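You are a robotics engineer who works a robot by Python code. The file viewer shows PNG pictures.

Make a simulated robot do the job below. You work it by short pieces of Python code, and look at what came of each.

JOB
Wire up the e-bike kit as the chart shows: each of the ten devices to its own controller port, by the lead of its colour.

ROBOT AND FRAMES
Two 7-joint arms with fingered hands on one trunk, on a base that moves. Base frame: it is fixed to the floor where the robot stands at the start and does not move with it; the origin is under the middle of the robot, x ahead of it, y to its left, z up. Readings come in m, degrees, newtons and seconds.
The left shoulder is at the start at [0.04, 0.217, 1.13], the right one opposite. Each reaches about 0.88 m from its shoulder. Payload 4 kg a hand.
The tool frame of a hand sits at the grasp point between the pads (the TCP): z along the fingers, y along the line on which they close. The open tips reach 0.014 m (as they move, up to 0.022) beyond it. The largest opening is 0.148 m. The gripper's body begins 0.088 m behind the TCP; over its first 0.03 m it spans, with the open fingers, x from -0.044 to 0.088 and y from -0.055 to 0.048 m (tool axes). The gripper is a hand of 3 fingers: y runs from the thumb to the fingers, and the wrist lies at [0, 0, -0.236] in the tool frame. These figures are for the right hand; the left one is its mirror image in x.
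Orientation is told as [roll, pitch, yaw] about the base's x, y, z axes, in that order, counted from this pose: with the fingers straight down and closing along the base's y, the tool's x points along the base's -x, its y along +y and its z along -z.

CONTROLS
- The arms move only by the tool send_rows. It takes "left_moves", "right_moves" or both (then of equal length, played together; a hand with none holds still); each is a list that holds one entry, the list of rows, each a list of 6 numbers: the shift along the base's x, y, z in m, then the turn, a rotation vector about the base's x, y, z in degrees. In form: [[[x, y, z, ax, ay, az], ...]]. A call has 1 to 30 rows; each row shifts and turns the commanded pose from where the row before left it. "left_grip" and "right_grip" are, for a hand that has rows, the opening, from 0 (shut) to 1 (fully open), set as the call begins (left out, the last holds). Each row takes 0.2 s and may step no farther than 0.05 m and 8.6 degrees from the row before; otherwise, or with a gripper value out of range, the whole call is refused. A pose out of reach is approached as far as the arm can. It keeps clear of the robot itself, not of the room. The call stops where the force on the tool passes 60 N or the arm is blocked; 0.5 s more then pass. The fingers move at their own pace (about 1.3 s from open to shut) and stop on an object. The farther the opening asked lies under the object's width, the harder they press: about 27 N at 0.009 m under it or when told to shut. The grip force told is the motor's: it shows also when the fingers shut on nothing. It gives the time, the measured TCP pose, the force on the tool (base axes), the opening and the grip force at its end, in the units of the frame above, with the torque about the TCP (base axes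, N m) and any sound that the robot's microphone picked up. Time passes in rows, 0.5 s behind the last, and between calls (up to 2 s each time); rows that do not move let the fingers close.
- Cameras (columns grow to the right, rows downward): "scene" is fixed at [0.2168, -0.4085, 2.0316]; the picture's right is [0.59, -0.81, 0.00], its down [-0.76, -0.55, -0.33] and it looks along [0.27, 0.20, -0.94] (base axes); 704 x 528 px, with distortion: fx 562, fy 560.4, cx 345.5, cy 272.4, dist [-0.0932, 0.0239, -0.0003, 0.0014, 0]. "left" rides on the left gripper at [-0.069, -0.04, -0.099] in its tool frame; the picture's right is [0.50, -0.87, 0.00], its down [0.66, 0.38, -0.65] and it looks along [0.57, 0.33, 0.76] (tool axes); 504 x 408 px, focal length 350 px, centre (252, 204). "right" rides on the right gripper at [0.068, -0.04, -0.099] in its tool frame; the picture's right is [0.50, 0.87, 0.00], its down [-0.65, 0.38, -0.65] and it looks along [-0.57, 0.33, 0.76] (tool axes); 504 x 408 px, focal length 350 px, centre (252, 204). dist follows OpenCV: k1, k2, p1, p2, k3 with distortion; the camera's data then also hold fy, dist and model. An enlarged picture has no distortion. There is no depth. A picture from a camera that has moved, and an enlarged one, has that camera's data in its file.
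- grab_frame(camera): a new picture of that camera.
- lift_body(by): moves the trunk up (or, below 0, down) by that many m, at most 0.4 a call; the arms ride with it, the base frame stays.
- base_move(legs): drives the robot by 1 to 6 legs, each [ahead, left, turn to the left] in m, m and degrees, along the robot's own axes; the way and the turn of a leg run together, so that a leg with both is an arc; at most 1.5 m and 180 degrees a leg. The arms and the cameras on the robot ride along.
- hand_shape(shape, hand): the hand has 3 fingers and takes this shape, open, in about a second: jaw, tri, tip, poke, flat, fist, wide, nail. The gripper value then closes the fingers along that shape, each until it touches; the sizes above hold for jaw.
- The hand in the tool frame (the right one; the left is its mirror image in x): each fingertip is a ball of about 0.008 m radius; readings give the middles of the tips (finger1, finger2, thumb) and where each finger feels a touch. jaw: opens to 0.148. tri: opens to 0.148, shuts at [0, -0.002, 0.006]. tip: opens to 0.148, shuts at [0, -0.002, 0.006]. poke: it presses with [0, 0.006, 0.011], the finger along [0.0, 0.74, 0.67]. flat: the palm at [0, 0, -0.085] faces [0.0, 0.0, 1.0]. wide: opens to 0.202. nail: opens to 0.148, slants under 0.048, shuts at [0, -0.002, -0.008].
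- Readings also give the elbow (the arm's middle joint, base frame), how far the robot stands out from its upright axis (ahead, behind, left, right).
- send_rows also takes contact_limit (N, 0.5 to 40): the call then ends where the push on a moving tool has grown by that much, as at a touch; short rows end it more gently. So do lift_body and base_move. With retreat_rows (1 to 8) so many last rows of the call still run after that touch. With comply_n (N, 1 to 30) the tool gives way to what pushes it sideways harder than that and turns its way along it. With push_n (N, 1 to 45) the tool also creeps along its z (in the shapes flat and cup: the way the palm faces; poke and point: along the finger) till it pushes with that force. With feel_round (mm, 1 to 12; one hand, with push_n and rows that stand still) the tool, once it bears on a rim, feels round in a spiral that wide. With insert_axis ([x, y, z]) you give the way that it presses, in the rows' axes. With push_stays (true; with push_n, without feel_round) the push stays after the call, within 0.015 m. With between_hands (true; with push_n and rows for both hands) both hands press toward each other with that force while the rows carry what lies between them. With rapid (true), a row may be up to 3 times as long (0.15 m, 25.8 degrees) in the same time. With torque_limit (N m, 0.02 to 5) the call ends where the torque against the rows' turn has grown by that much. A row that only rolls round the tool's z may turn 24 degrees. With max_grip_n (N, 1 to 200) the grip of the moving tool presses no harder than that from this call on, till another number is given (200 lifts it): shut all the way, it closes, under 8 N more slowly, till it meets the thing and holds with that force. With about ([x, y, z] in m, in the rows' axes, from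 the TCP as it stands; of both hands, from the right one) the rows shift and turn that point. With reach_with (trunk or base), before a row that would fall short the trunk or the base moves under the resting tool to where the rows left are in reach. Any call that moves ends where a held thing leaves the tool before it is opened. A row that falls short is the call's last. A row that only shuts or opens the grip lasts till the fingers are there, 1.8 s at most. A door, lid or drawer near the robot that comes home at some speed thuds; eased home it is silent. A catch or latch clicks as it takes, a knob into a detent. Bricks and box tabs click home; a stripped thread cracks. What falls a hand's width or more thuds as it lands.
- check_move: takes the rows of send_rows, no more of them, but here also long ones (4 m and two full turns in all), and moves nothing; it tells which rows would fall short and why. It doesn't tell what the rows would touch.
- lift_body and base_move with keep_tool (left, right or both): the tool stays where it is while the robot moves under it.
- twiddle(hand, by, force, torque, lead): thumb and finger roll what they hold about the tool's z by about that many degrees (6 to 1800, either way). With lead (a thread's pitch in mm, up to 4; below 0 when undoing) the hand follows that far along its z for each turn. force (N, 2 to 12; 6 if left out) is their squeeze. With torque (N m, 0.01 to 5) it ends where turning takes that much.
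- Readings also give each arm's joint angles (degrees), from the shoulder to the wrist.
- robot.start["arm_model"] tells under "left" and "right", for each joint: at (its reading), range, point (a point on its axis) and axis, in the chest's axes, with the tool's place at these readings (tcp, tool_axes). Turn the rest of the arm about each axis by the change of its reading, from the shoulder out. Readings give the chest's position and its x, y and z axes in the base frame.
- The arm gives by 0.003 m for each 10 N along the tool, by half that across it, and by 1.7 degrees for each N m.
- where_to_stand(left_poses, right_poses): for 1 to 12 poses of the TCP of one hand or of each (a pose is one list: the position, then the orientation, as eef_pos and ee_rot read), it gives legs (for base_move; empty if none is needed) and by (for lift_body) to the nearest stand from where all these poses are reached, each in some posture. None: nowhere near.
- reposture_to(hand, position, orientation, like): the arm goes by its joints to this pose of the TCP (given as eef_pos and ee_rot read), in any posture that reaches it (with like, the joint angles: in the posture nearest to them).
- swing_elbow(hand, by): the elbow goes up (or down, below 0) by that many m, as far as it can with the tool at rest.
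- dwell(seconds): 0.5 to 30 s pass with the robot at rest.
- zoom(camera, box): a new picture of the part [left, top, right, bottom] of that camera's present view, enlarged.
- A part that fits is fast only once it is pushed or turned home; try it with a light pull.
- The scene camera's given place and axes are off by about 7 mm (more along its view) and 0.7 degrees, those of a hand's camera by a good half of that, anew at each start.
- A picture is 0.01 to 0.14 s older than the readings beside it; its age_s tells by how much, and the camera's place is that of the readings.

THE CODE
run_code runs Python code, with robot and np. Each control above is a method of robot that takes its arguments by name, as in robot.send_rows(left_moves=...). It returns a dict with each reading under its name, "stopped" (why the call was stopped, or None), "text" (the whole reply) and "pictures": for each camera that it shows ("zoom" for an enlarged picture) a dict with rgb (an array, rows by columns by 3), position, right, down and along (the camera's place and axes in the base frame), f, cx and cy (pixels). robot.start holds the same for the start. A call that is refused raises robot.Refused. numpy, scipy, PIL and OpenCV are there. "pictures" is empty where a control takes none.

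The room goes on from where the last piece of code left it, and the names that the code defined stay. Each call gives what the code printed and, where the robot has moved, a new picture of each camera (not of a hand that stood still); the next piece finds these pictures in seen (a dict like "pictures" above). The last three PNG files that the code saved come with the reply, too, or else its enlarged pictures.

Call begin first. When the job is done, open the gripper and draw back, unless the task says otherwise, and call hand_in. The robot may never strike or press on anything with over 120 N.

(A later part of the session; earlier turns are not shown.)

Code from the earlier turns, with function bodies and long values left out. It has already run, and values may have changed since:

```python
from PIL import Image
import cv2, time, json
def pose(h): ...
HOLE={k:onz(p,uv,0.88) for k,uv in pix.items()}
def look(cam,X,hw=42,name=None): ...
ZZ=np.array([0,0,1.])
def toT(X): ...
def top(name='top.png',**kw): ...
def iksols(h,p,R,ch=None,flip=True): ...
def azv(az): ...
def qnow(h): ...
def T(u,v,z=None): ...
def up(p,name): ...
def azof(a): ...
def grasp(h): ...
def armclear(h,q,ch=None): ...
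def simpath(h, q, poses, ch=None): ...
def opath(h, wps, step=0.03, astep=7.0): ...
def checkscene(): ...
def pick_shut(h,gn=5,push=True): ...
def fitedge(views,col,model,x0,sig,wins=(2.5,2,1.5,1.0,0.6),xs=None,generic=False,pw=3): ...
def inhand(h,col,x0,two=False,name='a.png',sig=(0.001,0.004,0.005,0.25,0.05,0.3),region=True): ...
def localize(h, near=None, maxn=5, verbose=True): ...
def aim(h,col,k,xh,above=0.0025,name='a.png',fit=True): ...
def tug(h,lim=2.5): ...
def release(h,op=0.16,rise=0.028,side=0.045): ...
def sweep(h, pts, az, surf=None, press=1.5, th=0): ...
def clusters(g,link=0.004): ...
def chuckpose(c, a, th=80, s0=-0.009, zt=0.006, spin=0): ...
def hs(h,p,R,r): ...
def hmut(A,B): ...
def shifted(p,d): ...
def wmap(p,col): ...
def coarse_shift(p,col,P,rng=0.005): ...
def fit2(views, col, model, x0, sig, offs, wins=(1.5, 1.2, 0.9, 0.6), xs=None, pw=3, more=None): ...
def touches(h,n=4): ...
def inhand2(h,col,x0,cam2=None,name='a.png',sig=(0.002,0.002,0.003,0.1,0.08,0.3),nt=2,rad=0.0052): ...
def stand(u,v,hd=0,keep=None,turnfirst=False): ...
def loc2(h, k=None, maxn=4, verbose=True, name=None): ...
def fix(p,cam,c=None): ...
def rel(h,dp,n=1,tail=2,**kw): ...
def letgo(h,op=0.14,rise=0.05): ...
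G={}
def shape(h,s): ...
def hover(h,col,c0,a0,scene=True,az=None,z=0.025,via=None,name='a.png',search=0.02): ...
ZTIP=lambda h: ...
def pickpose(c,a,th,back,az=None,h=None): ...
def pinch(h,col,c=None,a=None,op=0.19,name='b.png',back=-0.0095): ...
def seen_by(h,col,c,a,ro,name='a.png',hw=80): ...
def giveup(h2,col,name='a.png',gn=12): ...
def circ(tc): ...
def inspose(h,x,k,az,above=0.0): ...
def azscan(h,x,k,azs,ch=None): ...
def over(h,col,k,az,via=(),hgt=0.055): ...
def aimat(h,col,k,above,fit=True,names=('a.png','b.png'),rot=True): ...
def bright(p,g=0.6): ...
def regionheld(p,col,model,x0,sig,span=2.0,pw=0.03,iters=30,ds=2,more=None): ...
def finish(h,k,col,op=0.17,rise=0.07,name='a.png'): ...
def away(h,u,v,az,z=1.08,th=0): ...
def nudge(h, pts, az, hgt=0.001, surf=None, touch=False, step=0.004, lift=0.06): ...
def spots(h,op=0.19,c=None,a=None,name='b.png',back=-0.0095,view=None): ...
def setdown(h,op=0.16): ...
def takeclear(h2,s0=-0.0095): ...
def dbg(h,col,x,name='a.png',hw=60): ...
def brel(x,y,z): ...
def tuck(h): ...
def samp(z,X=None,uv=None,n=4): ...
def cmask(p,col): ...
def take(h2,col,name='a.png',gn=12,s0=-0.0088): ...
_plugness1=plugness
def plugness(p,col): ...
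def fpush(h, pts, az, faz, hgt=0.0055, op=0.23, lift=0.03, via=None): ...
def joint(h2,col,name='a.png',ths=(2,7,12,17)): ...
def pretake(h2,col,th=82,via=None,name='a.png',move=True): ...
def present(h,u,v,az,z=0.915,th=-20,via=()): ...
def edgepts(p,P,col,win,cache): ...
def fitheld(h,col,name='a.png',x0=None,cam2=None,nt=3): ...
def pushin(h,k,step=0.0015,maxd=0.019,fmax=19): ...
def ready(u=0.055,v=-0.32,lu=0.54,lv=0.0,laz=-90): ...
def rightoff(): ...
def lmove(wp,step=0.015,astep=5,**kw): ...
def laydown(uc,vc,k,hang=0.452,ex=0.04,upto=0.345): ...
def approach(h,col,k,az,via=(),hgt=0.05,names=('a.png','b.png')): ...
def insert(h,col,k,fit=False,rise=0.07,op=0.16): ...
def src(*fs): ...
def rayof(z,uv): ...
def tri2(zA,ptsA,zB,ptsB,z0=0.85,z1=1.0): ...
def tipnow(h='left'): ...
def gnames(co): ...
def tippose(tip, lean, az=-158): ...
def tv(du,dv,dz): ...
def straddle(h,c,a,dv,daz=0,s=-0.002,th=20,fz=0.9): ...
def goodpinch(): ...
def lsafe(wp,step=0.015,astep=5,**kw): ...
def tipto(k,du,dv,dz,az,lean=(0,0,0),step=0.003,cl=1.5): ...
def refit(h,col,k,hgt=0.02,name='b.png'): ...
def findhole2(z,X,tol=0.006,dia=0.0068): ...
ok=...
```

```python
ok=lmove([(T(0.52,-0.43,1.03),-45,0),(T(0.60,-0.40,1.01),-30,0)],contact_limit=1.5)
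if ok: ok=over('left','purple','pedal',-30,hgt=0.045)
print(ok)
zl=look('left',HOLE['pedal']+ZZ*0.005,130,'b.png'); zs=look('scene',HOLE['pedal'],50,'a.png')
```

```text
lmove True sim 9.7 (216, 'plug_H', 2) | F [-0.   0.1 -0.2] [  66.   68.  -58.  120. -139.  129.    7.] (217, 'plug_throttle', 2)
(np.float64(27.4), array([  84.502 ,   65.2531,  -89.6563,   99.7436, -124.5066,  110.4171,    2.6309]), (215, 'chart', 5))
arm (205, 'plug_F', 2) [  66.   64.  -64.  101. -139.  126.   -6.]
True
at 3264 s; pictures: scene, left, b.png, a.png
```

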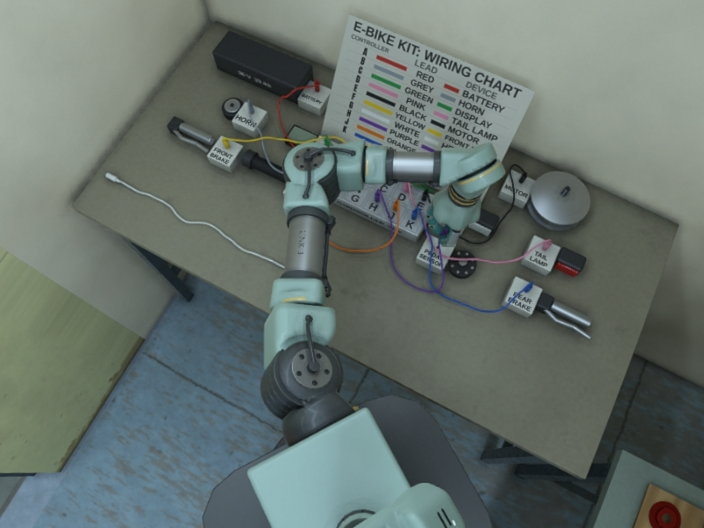

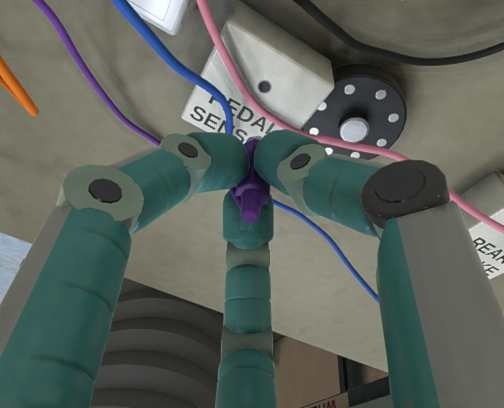

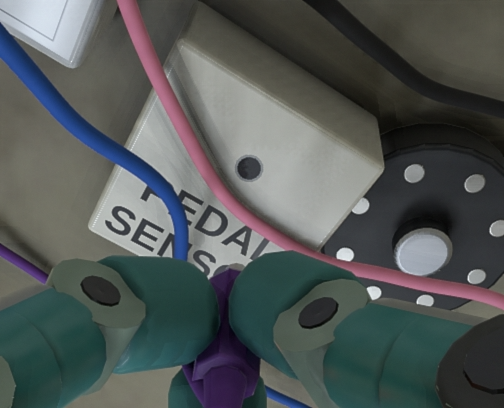

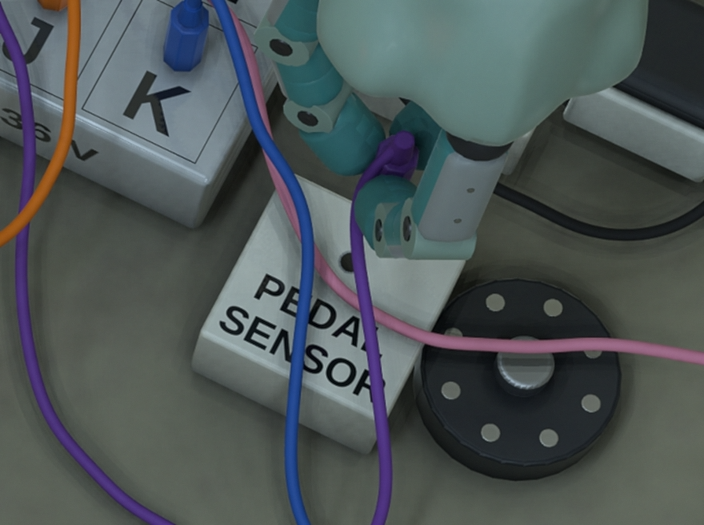

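```python
L_=tri2(zl,[(165,95),(185,130),(205,165),(222,192),(245,215),(275,237),(310,255)],zs,[(280,185),(298,225),(318,260),(340,289),(375,313),(420,338),(470,345)])
for X,e in L_: print((toT(X-HOLE['pedal'])*1000).round(1),round(e,1))
dmin=min(np.hypot(*toT(X-HOLE['pedal'])[:2]) for X,e in L_); print(dmin)
ok=refit('left','purple','pedal',hgt=0.02); print(ok)
up(look('left',HOLE['pedal'],110),'c.png'); look('scene',HOLE['pedal'],45,'a.png')
```

```text
[10.  30.6  7.1] 0.3
[ 3.7 22.2  4.6] 0.3
[-2.8 13.1  2.6] 0.4
[-7.4  5.3  2.1] 0.1
[-10.7  -4.    0.9] 0.5
[-12.3 -15.2   0.4] 0.2
[-12.5 -27.6  -0.9] 0.3
0.009090836725323515
loc [-1.4 -2.1  0.1] [('pedal', [-1.5, -2.1], 6.7, 60)]
tip-hole [-0.4 -1.9 45.4] lean [ 0.2 -0. ]
c(mm) [ 2.7 -0.7 12.4] th 85.1 side -0.4 roll -9 tip [ 2.5 -2.7 35.8] err 0.15 [58] good 48 grip at -7.3
True
at 3268 s; pictures: scene, left, b.png, c.png, a.png
```

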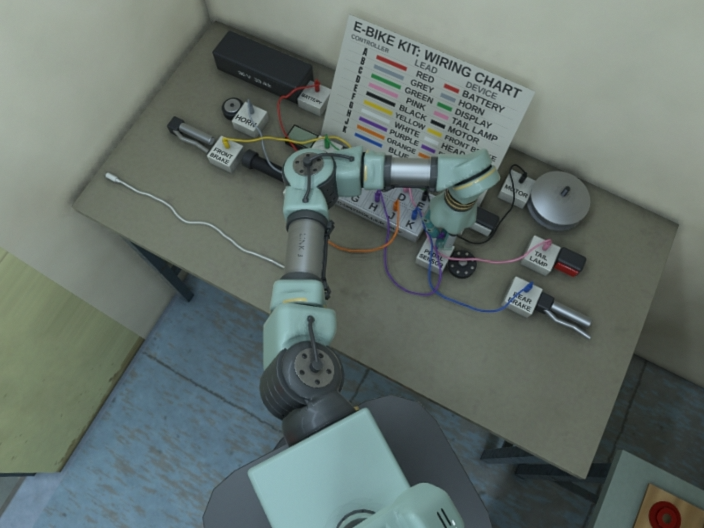

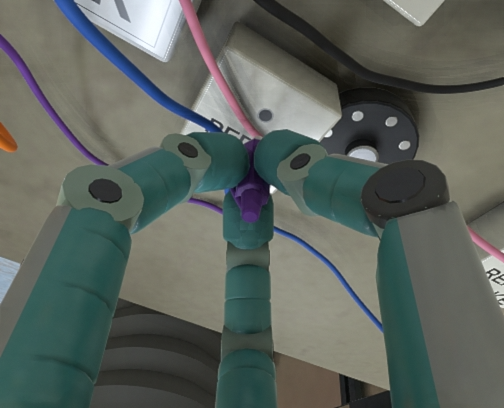

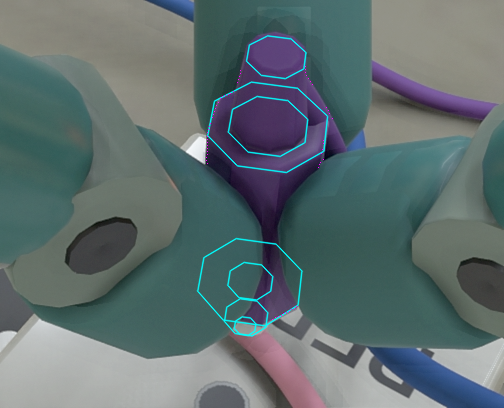

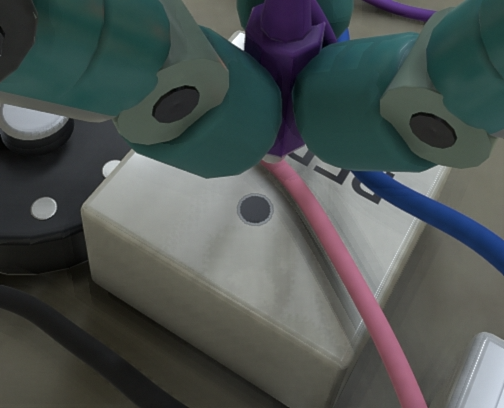

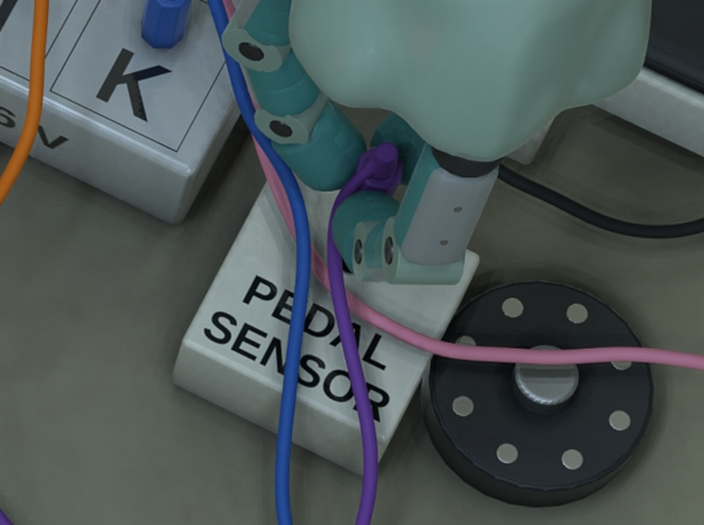

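```python
ok=aimat('left','purple','pedal',0.003,fit=False,names=(None,None))
if ok:
    G['above']=0.003; sn=pushin('left','pedal',fmax=14)
    up(look('left',HOLE['pedal'],90),'c.png')
    if sn: print(finish('left','pedal','purple',op=0.15))
    else: grasp('left'); look('scene',HOLE['pedal'],45,'a.png')
```

```text
loc [-0.7 -1.4  0.1] [('pedal', [-0.8, -1.4], 6.7, 60)]
tip-hole [ 1.   2.1 22.5] lean [-1.2  0.7]
1.5:-0.1(0.3,-0.4) 0.1:0.4(-0.1,-0.2) -1.4:0.3(-0.3,0.0) -2.7:1.0(0.1,0.2) -3.6:3.0(0.0,0.3) -4.9:3.8(0.2,-0.2) -6.0:5.1(0.4,0.4) -7.2:6.1(0.1,0.1) -7.9:8.6(-0.4,0.6) -8.8:10.6(0.2,0.5) -9.9:12.1(0.1,0.6) -12.0:10.0(-0.2,1.2) SNAP
pull -5.1 N after 4 mm []
let go None [] [-0.5  0.5 -0.4]
True
at 3289 s; pictures: scene, left, c.png, a.png
```

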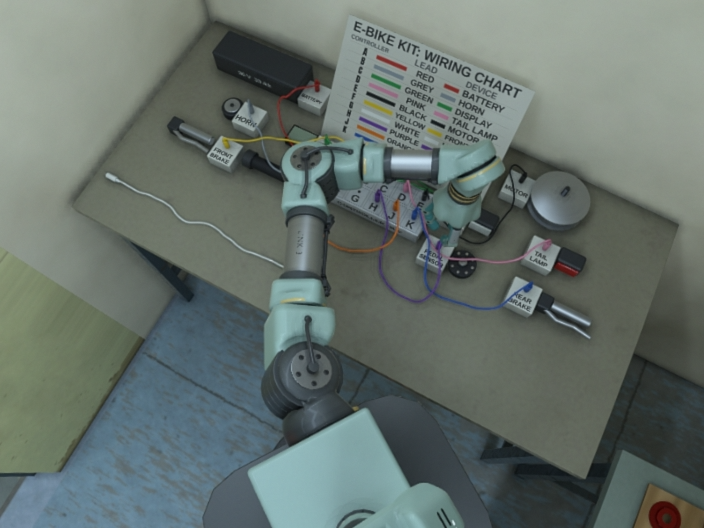

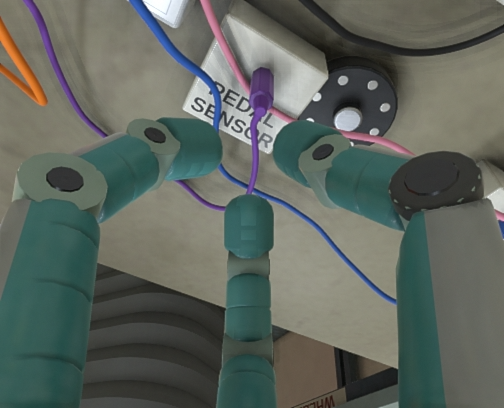

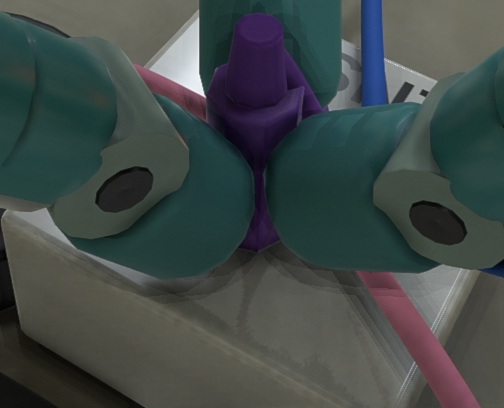

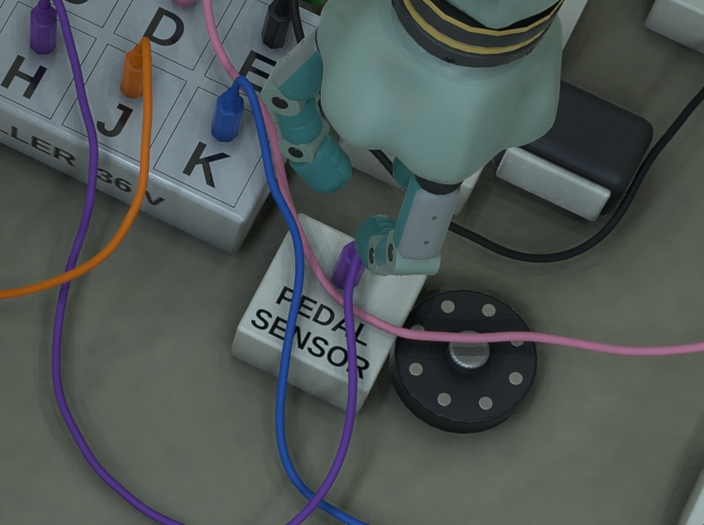

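```python
ok=away('left',0.54,-0.30,-60,z=1.11); print(ok)
if ok:
    ok=away('left',0.50,-0.10,-80,z=1.13)
    stand(0.05,-0.26,0,keep='left')
    sm=simpath('left',qnow('left'),opath('left',[(T(0.54,0.16,1.14),-90,0)])); print(sm)
    if sm[2][0]>60: ok=away('left',0.54,0.16,-90,z=1.14)
    print(armclear('left',qnow('left')))
pg,Rg=pickpose(T(0.463,-0.135),azv(-90),0,-0.009,h='right')
print([(s[0],s[1].round(0),armclear('right',s[1])) for s in iksols('right',pg,Rg,flip=False)])
top('top.png'); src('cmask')
```

```text
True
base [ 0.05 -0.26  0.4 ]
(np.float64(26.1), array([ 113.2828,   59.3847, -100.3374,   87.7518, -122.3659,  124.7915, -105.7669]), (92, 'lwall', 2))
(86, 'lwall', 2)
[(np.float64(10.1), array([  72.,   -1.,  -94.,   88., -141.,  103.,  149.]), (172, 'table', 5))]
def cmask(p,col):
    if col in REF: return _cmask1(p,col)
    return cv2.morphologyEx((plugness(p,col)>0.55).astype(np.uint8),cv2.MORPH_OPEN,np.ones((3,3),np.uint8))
at 3308 s; pictures: scene, right, left, top.png
```

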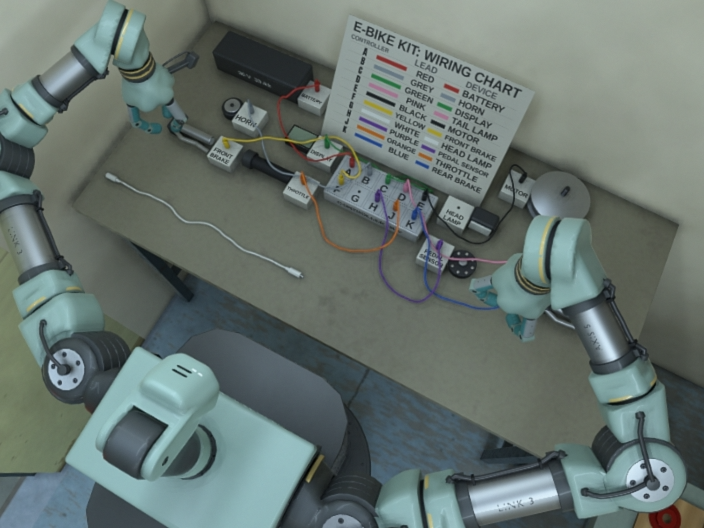

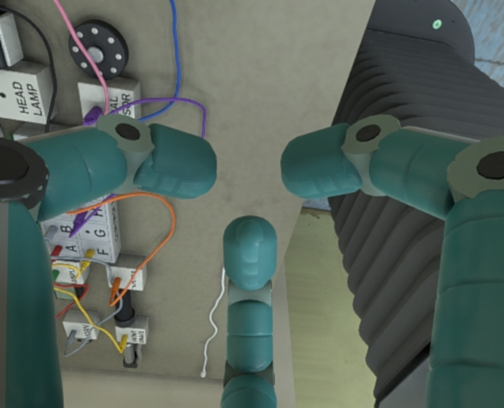

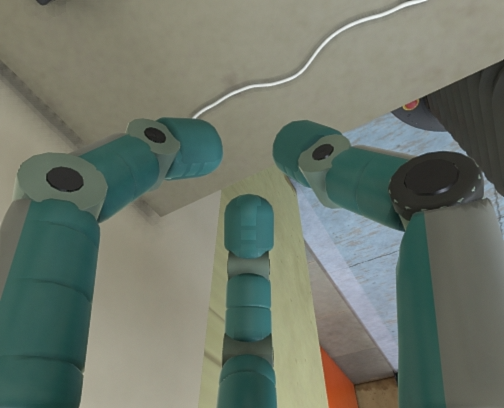

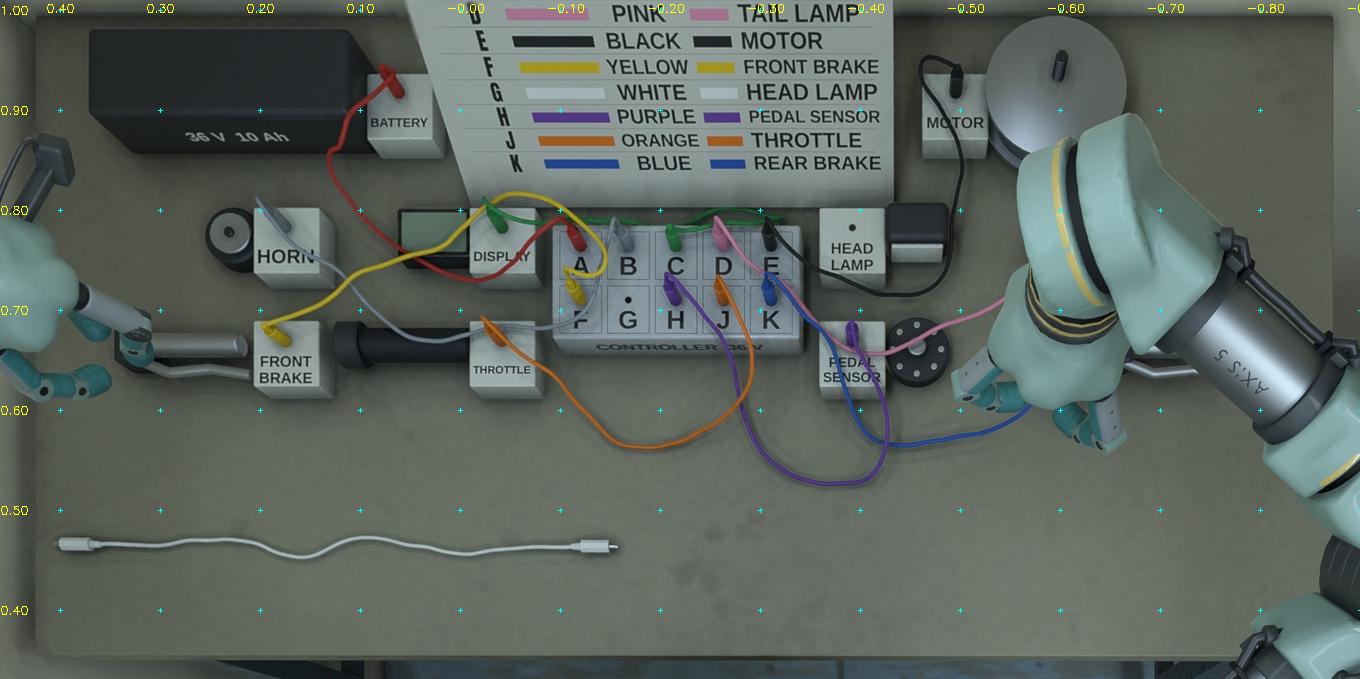

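```python
ok=hover('right','white',T(0.462,-0.135),azv(-90),az=-90,via=[(T(0.46,-0.30,1.07),-60,0),(T(0.455,-0.16,1.03),-85,0)],name='a.png'); print(toT(G['c']),azof(G['a']))
spots('right',0.165,back=-0.009)
```

```text
white score 29/30 T [ 0.4617 -0.1372] ang -90.0 pitch -0.0 roll -2 err 0.09 [58] moved [ 0.  -2.2]
white score 28/30 T [ 0.463  -0.1383] ang -89.9 pitch -0.0 roll -4 err 0.04 [127] moved [ 1.4 -0.9]
q [  69.   -1.  -87.   91. -150.  115.  143.]
[ 0.463  -0.1383  0.8571] -89.93964999373122
at 3317 s; pictures: scene, right, a.png, b.png
```

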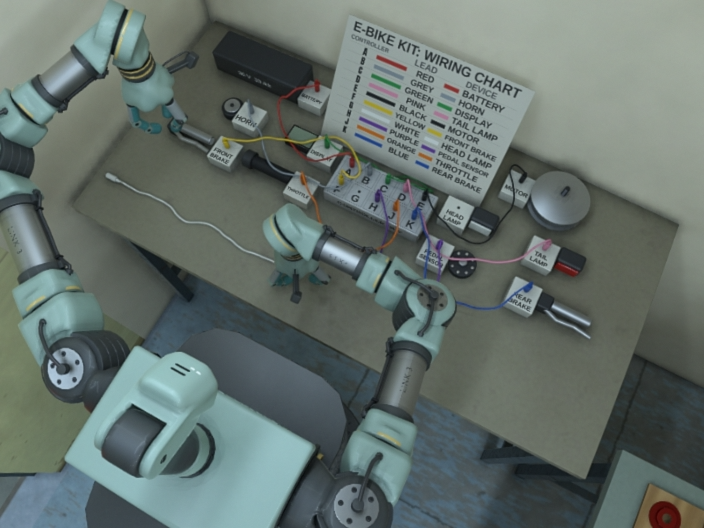

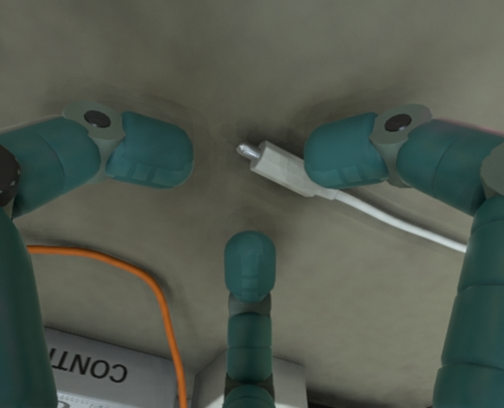

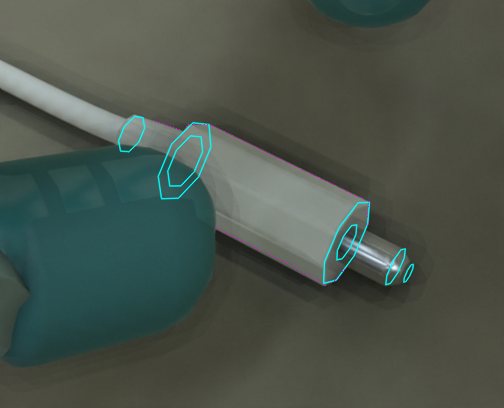

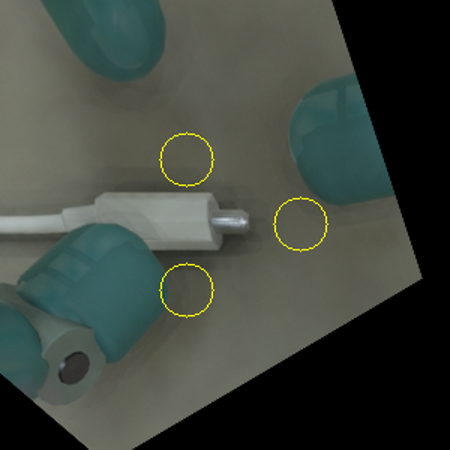

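```python
ok=pinch('right','white',op=0.165,back=-0.0088); print(ok,G['x1'])
```

```text
down True tips z [8.  7.7 8.6] [None, [-0.0169, 0.0086, -0.0003], [-0.0007, -0.02, -0.0001]]
shut [] tips z [6.4 6.5 6. ]
gap 0.0138 gf 5.1 tips [[11.7, 5.8, -8.8], [-13.4, 6.0, -8.9], [0.3, -13.3, -8.4]] touch [[7.3, 7.3, -7.2], [-7.9, 6.1, -5.5], [-0.5, -9.4, -7.1]]
[]
c(mm) [-0.6 14.2 -7.6] th -1.9 side 1.3 roll -6 err 0.11 [60] good 85
gap 0.0134 gf 5.3 tips [[11.9, 7.0, -9.3], [-12.7, 6.0, -7.8], [0.3, -13.3, -8.4]] touch [[6.5, 7.4, -6.5], [-6.6, 6.0, -8.2], [0.0, -8.1, -8.0]]
True [-0.0006  0.0142 -0.0076 -0.0328  0.0235 -0.1006]
at 3328 s; pictures: scene, right, b.png
```

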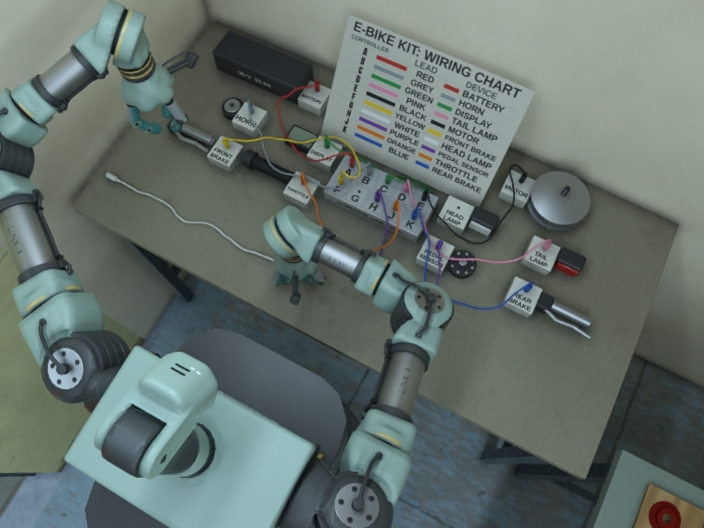

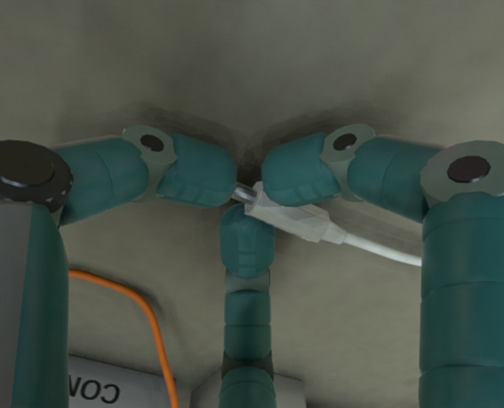

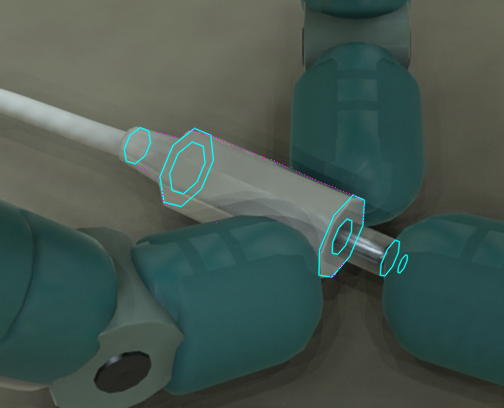

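```python
setdown('right')
hover('right','white',G['c'],G['a'],scene=False,az=-90,name=None)
ok=pinch('right','white',op=0.165,back=-0.0103); print(ok,G['x1'])
```

```text
white score 29/30 T [ 0.4622 -0.1344] ang -89.0 pitch 0.0 roll -6 err 0.06 [109] moved [-1.4  3.7]
q [  69.   -1.  -87.   92. -149.  115.  144.]
down False tips z [6.8 6.5 7. ] [[0.0145, 0.0099, 0.0005], [-0.0139, 0.0108, 0.0], [-0.0001, -0.0194, -0.0003]]
shut [] tips z [7.2 7.8 7.6]
gap 0.0136 gf 4.8 tips [[12.6, 7.7, -9.1], [-11.9, 5.7, -9.6], [-0.5, -13.9, -9.3]] touch [[7.5, 6.6, -5.5], [-6.4, 6.1, -6.8], [-0.3, -7.5, -8.2]]
[]
c(mm) [ 0.1 14.1 -7.9] th -2.1 side 0.8 roll -6 err 0.11 [57] good 87
gap 0.0136 gf 4.8 tips [[12.8, 7.1, -7.1], [-12.0, 6.9, -9.1], [-0.5, -13.9, -9.3]] touch [[7.4, 6.5, -8.1], [-6.4, 6.8, -9.0], [-0.5, -8.2, -7.9]]
True [ 0.0001  0.0141 -0.0079 -0.0372  0.0144 -0.0994]
at 3345 s; pictures: scene, b.png
```

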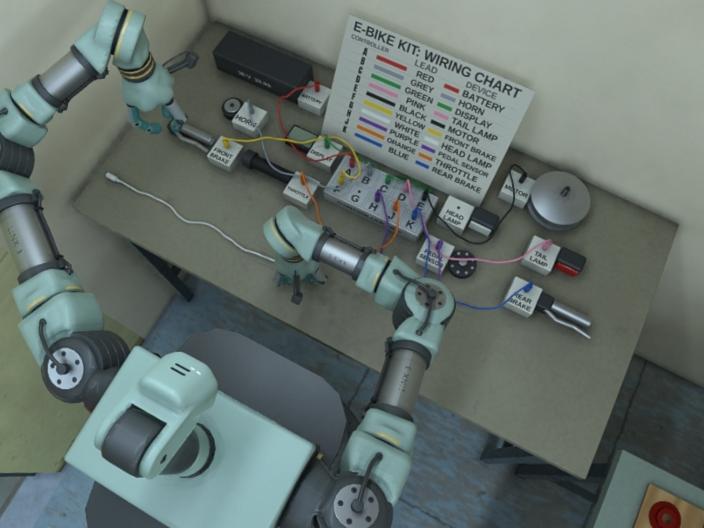

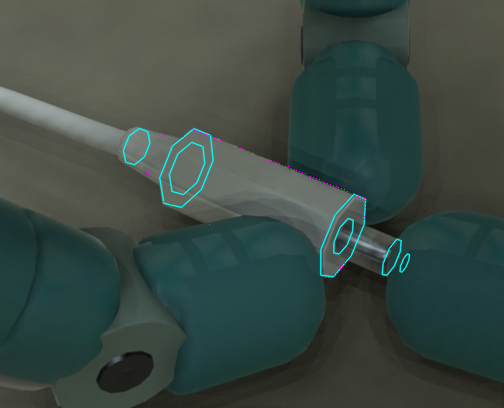

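```python
ok=present('right',0.455,-0.36,-90,via=[(T(0.455,-0.22,0.905),-90,-5)])
if ok:
    stand(0.045,-0.30,0)
```

```text
(np.float64(21.1), array([  82.502 ,   44.5674, -100.5625,  121.5805, -118.0427,   70.1497,  148.189 ]), (194, 'table', 5))
present True [-0.1  0.4 -0.2] [  59.   43.  -70.  123. -134.   97.  135.] (171, 'table', 2)
gap 0.0132 gf 5.4 tips [[12.8, 7.1, -7.1], [-11.3, 7.0, -8.1], [-0.5, -13.9, -9.3]] touch [[7.2, 7.0, -8.3], [-5.6, 6.9, -7.7], [0.2, -8.6, -6.6]]
base [ 0.05  -0.298  0.4  ]
at 3353 s; pictures: scene, right, left
```

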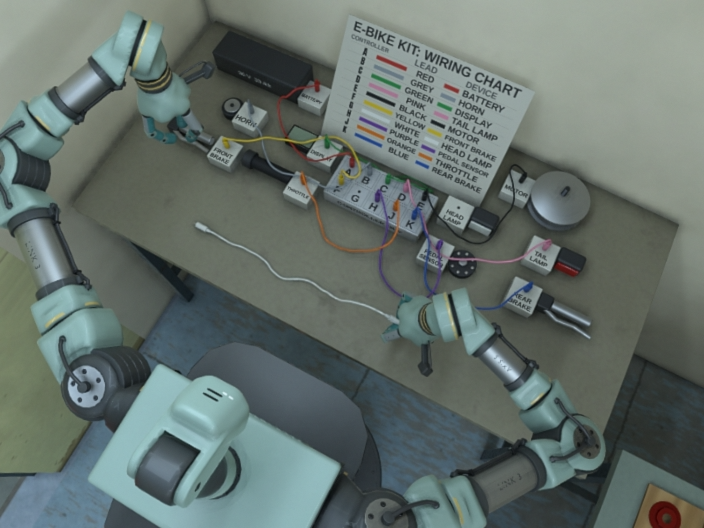

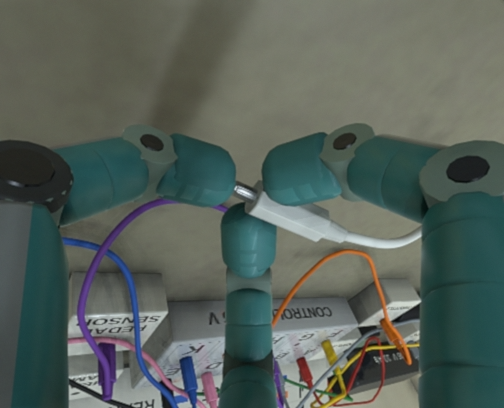

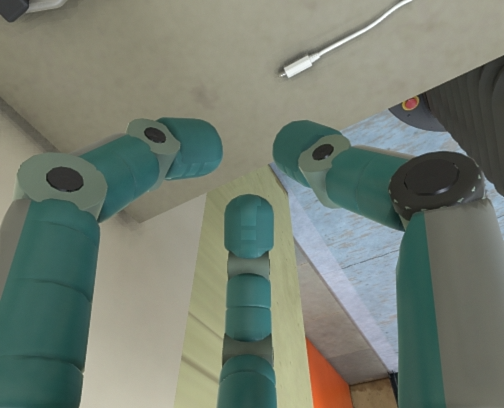

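```python
print(toT(pose('right')[0]))
ok=pretake('left','white',via=[(T(0.48,-0.14,1.08),-90,35)]); print(ok)
```

```text
[ 0.4496 -0.3983  0.9156]
(np.float64(24.1), array([  84.9668,   32.7513, -118.5603,  113.2053,  -14.7793,    5.5355,  -98.0469]), (127, 'lwall', 2))
joint c(mm) [ 0.  14.1 -7.7] th -0.2 side -0.4 roll -6 err 0.06 [77, 15] good 130 off [-0.3 -1.1  0.5]
clearances [6.9, 2.8, 2.1, 2.1] (np.float64(0.9), 'f1_0.5', 'f1_0') (np.float64(-0.5), 'f1_0', 'f1_0')
arm (79, 'table', 2) [  40.   31.  -56.  114. -112.   59.  -50.]
True
at 3361 s; pictures: scene, left, a.png
```

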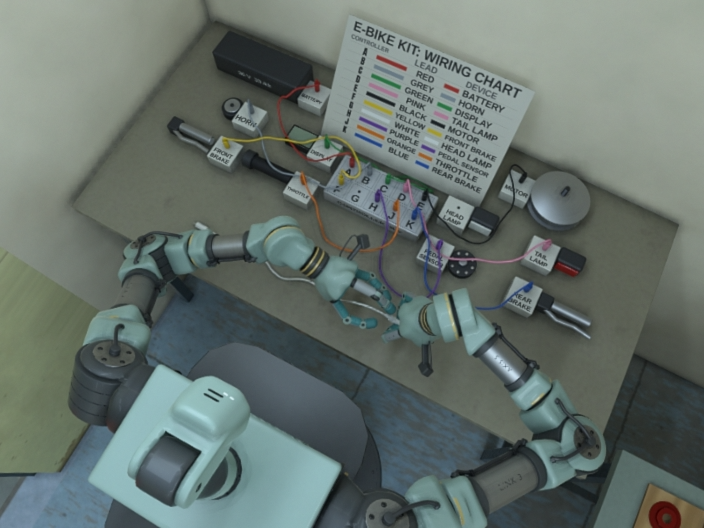

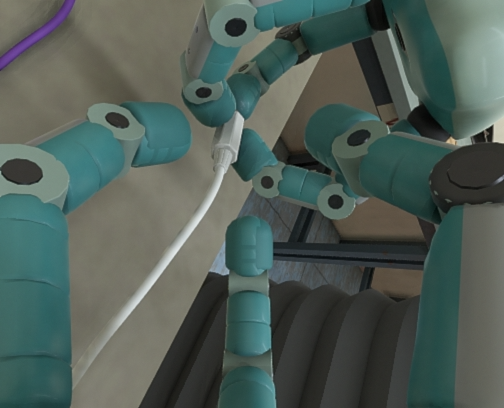

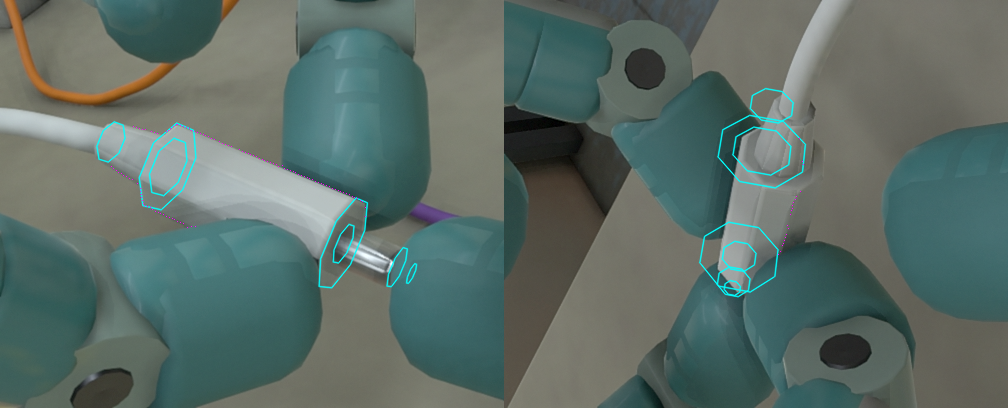

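```python
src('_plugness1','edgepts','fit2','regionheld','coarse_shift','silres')
print([n_ for n_ in gnames(joint.__code__) if n_ in globals()])
z=look('left',G['c2'],60); im=cv2.GaussianBlur(z['rgb'].astype(np.float32),(0,0),1.2)+3
r_=np.log(im[...,0]/im[...,1]); b_=np.log(im[...,2]/im[...,1])
def g8(x,lo,hi): return np.dstack([(np.clip((x-lo)/(hi-lo),0,1)*255).astype(np.uint8)]*3)
Image.fromarray(np.vstack([np.hstack([z['rgb'],g8(r_,-0.1,0.15)]),np.hstack([g8(b_,-0.25,0.05),g8(plugness(z,'white'),0,1)])])).save('a.png')
```

```text
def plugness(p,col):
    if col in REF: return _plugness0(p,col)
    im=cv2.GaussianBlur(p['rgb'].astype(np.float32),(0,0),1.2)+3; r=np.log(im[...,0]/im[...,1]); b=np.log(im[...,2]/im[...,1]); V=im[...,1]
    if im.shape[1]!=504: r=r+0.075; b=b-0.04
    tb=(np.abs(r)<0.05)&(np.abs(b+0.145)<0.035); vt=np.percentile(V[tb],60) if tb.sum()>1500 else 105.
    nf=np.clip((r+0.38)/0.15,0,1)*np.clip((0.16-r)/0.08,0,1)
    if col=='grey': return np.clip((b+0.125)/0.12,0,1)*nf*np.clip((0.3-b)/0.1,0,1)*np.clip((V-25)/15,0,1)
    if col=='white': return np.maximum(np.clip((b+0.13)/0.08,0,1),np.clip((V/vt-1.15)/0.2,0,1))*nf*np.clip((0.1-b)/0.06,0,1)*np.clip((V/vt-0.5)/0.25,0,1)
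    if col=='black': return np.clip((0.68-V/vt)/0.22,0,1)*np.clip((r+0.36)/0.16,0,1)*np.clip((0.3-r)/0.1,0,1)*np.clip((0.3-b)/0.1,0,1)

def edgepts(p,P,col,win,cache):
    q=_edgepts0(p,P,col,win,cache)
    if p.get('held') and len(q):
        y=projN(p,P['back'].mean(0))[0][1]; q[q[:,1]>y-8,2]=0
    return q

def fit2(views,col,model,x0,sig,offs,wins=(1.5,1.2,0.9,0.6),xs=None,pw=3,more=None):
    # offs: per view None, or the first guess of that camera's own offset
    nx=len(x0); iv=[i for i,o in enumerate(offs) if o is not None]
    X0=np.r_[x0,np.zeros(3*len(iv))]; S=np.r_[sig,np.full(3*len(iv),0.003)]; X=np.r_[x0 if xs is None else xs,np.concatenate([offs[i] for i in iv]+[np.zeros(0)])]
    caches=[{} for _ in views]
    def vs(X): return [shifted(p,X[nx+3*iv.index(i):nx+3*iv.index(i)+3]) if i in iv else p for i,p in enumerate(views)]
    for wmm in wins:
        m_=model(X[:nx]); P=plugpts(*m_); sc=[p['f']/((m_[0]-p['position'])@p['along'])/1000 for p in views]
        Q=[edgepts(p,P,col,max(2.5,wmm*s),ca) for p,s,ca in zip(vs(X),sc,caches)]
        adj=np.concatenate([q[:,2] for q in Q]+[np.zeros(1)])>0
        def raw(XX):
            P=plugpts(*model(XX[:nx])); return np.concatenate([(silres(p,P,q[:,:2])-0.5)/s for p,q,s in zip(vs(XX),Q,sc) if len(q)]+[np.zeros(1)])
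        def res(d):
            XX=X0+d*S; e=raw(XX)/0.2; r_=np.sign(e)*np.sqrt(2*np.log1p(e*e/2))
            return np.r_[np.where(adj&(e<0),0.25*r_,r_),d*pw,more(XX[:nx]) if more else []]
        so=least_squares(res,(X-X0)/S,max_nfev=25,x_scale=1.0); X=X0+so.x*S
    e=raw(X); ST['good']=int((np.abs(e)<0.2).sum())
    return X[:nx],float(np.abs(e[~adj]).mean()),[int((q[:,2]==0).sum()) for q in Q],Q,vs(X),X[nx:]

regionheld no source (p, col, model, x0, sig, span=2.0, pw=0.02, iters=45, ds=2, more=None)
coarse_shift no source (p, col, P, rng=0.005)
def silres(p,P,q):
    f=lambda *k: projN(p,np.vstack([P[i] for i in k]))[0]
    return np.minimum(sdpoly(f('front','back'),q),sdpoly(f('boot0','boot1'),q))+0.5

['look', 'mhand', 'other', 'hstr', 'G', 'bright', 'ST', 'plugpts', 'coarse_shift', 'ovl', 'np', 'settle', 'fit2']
at 3361 s; pictures: a.png
```

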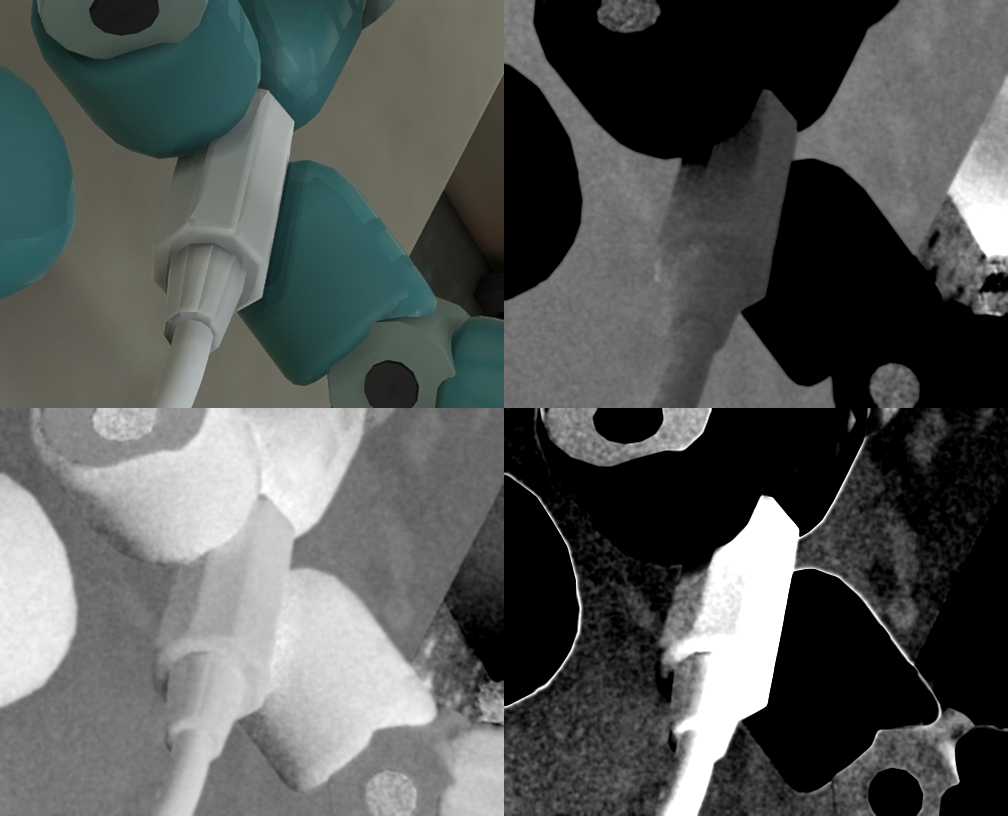

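```python
if '_plugness2' not in globals(): _plugness2=plugness
def plugness(p,col):
    if col!='white' or p['rgb'].shape[1]!=504: return _plugness2(p,col)
    im=cv2.GaussianBlur(p['rgb'].astype(np.float32),(0,0),1.6)+3; r=np.log(im[...,0]/im[...,1]); b=np.log(im[...,2]/im[...,1]); d=b-r
    tb=(np.abs(r-0.015)<0.04)&(np.abs(b+0.14)<0.04); dt=np.median(d[tb]) if tb.sum()>1500 else -0.15
    nf=np.clip((r+0.30)/0.15,0,1)*np.clip((0.16-r)/0.08,0,1)
    return np.maximum(_plugness1(p,col)*(_plugness1(p,col)>0.6),np.clip((d-dt-0.005)/0.05,0,1)*nf*np.clip((im[...,1]-30)/15,0,1))
Image.fromarray(np.hstack([z['rgb'],g8(plugness(z,'white'),0,1)])).save('b.png')
t0=np.degrees(G['x1'][3]); joint('left','white','a.png',ths=(t0-2,t0,t0+3)); takeclear('left',-0.0105)
```

```text
joint c(mm) [ 0.7 13.8 -8.5] th -0.5 side -0.4 roll -9 err 0.1 [87, 27] good 181 off [ 2.7  1.6 -0.7]
clearances [7.5, 2.9, 2.4, 2.1] (np.float64(0.7), 'f1_0.5', 'f1_0') (np.float64(-0.2), 'f1_0', 'f1_0')
at 3361 s; pictures: scene, b.png, a.png
```

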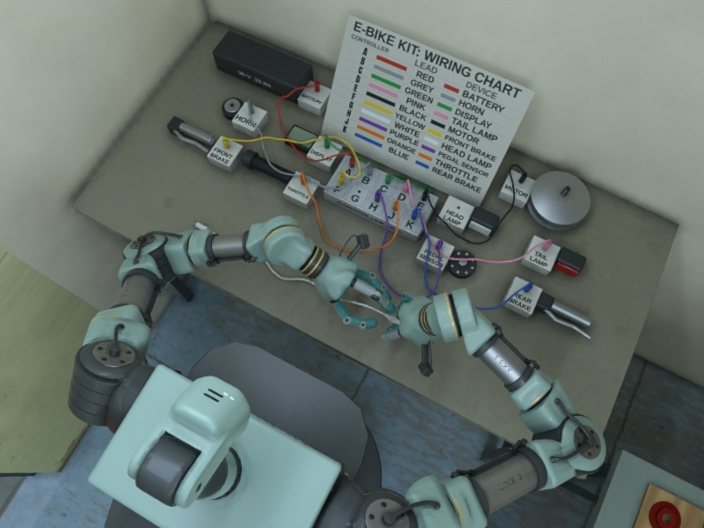

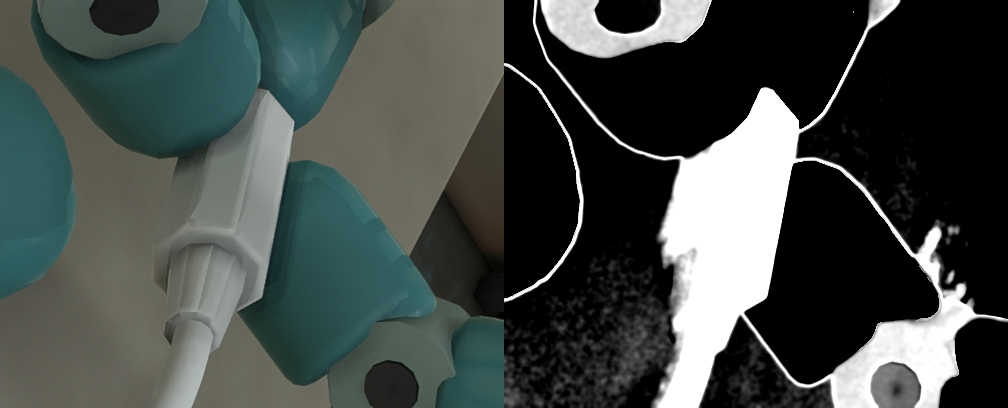

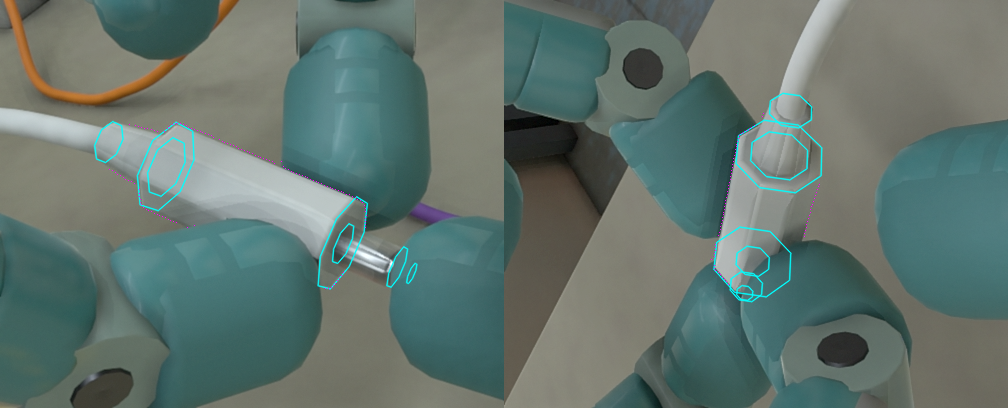

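```python
ok=take('left','white',s0=-0.0104); print(ok)
```

```text
gap 0.0082 gf 3.4 tips [[-10.0, 5.7, 5.7], [11.6, 7.6, 7.1], [0.6, -13.7, 5.5]] touch [[-4.4, 2.5, 5.0], [6.2, 2.8, 6.7], [0.4, -7.0, 6.7]]
[ 0.   0.6 -1.6] [ 0.2 -0.4  1.1]
gap 0.008 gf 9.0 tips [[-9.7, 4.5, 5.9], [9.6, 6.2, 6.4], [0.6, -13.7, 5.5]] touch [[-4.2, 2.1, 5.9], [5.3, 3.0, 7.1], [-0.4, -7.3, 7.1]]
c(mm) [ 0.6 -1.1 16.7] th 85.3 side 1.9 roll 37 tip [ 1.4 -3.  40.1] err 0.17 [40] good 31 grip at -10.4
True
at 3375 s; pictures: scene, right, left, a.png
```

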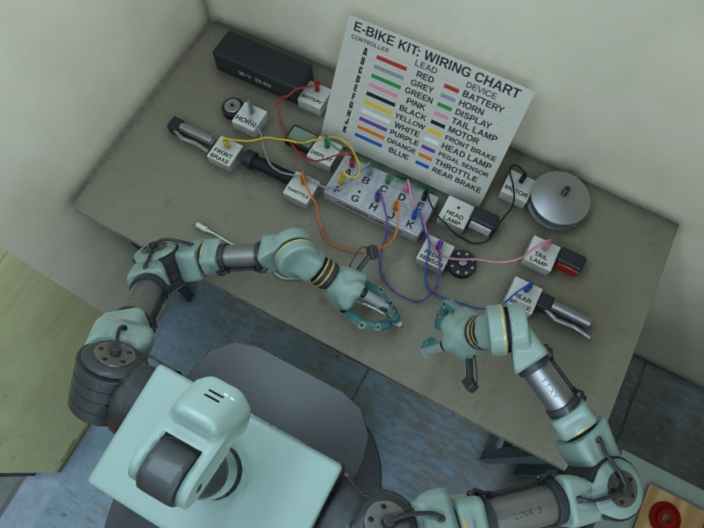

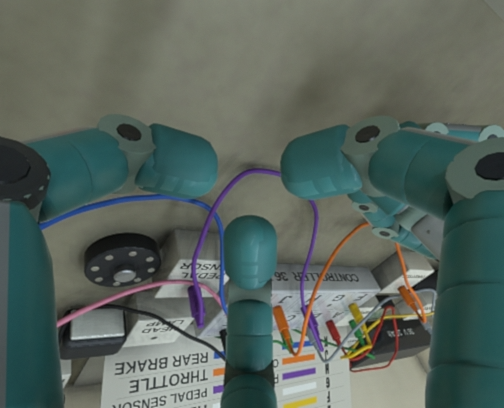

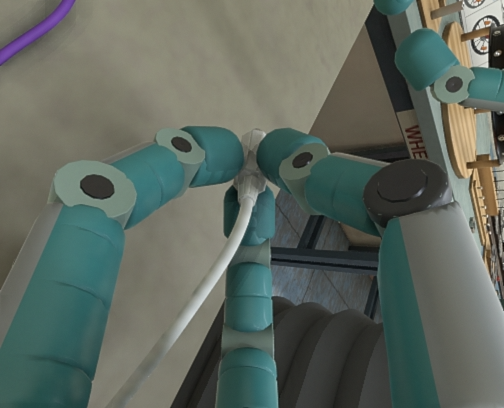

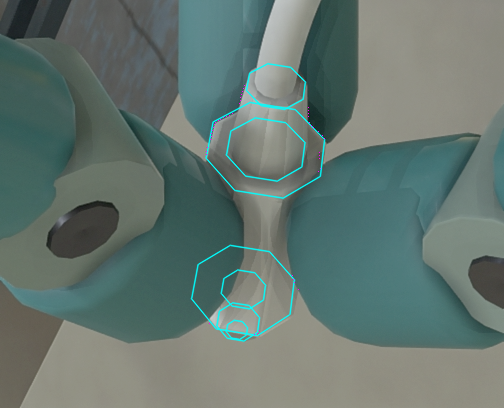

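```python
ok=rightoff()
if ok:
    ok=lsafe([(T(0.45,-0.34,1.02),-90,45),(T(0.46,-0.22,1.17),-80,5),(T(0.47,-0.05,1.28),-55,0)])
    if ok: ok=lsafe([(T(0.48,0.05,1.31),-45,0),(T(0.48,0.065,1.345),-45,0),(T(0.48,0.065,1.385),-45,0)],step=0.006)
    grasp('left')
    xh=fitheld('left','white','a.png',x0=G['xh']); dbg('left','white',xh,'b.png')
```

```text
tuck True [ 0.3045 -0.7899  1.3326] (398, 'table', 0)
lmove True sim 21.9 (87, 'table', 2) | F [-0.1  0.2 -0.3] [ 128.   44.  -91.   97. -115.  143.  -52.] (198, 'lwall', 2)
lmove True sim 15.6 (178, 'lwall', 2) | F [ 0.1 -0.2 -0.4] [ 152.   39. -126.   68. -116.  153.  -87.] (217, 'lwall', 2)
gap 0.0075 gf 8.8 tips [[-10.2, 6.3, 6.7], [9.8, 6.1, 6.4], [-0.2, -11.7, 5.8]] touch [[-5.4, 3.1, 5.1], [5.2, 3.1, 5.9], [-0.4, -6.0, 6.6]]
c(mm) [-0.3 -0.7 16.6] th 83.0 side -2.3 roll 45 tip [-1.3 -3.6 39.9] err 0.12 [36] good 36 grip at -10.8
at 3398 s; pictures: scene, right, left, a.png, b.png
```

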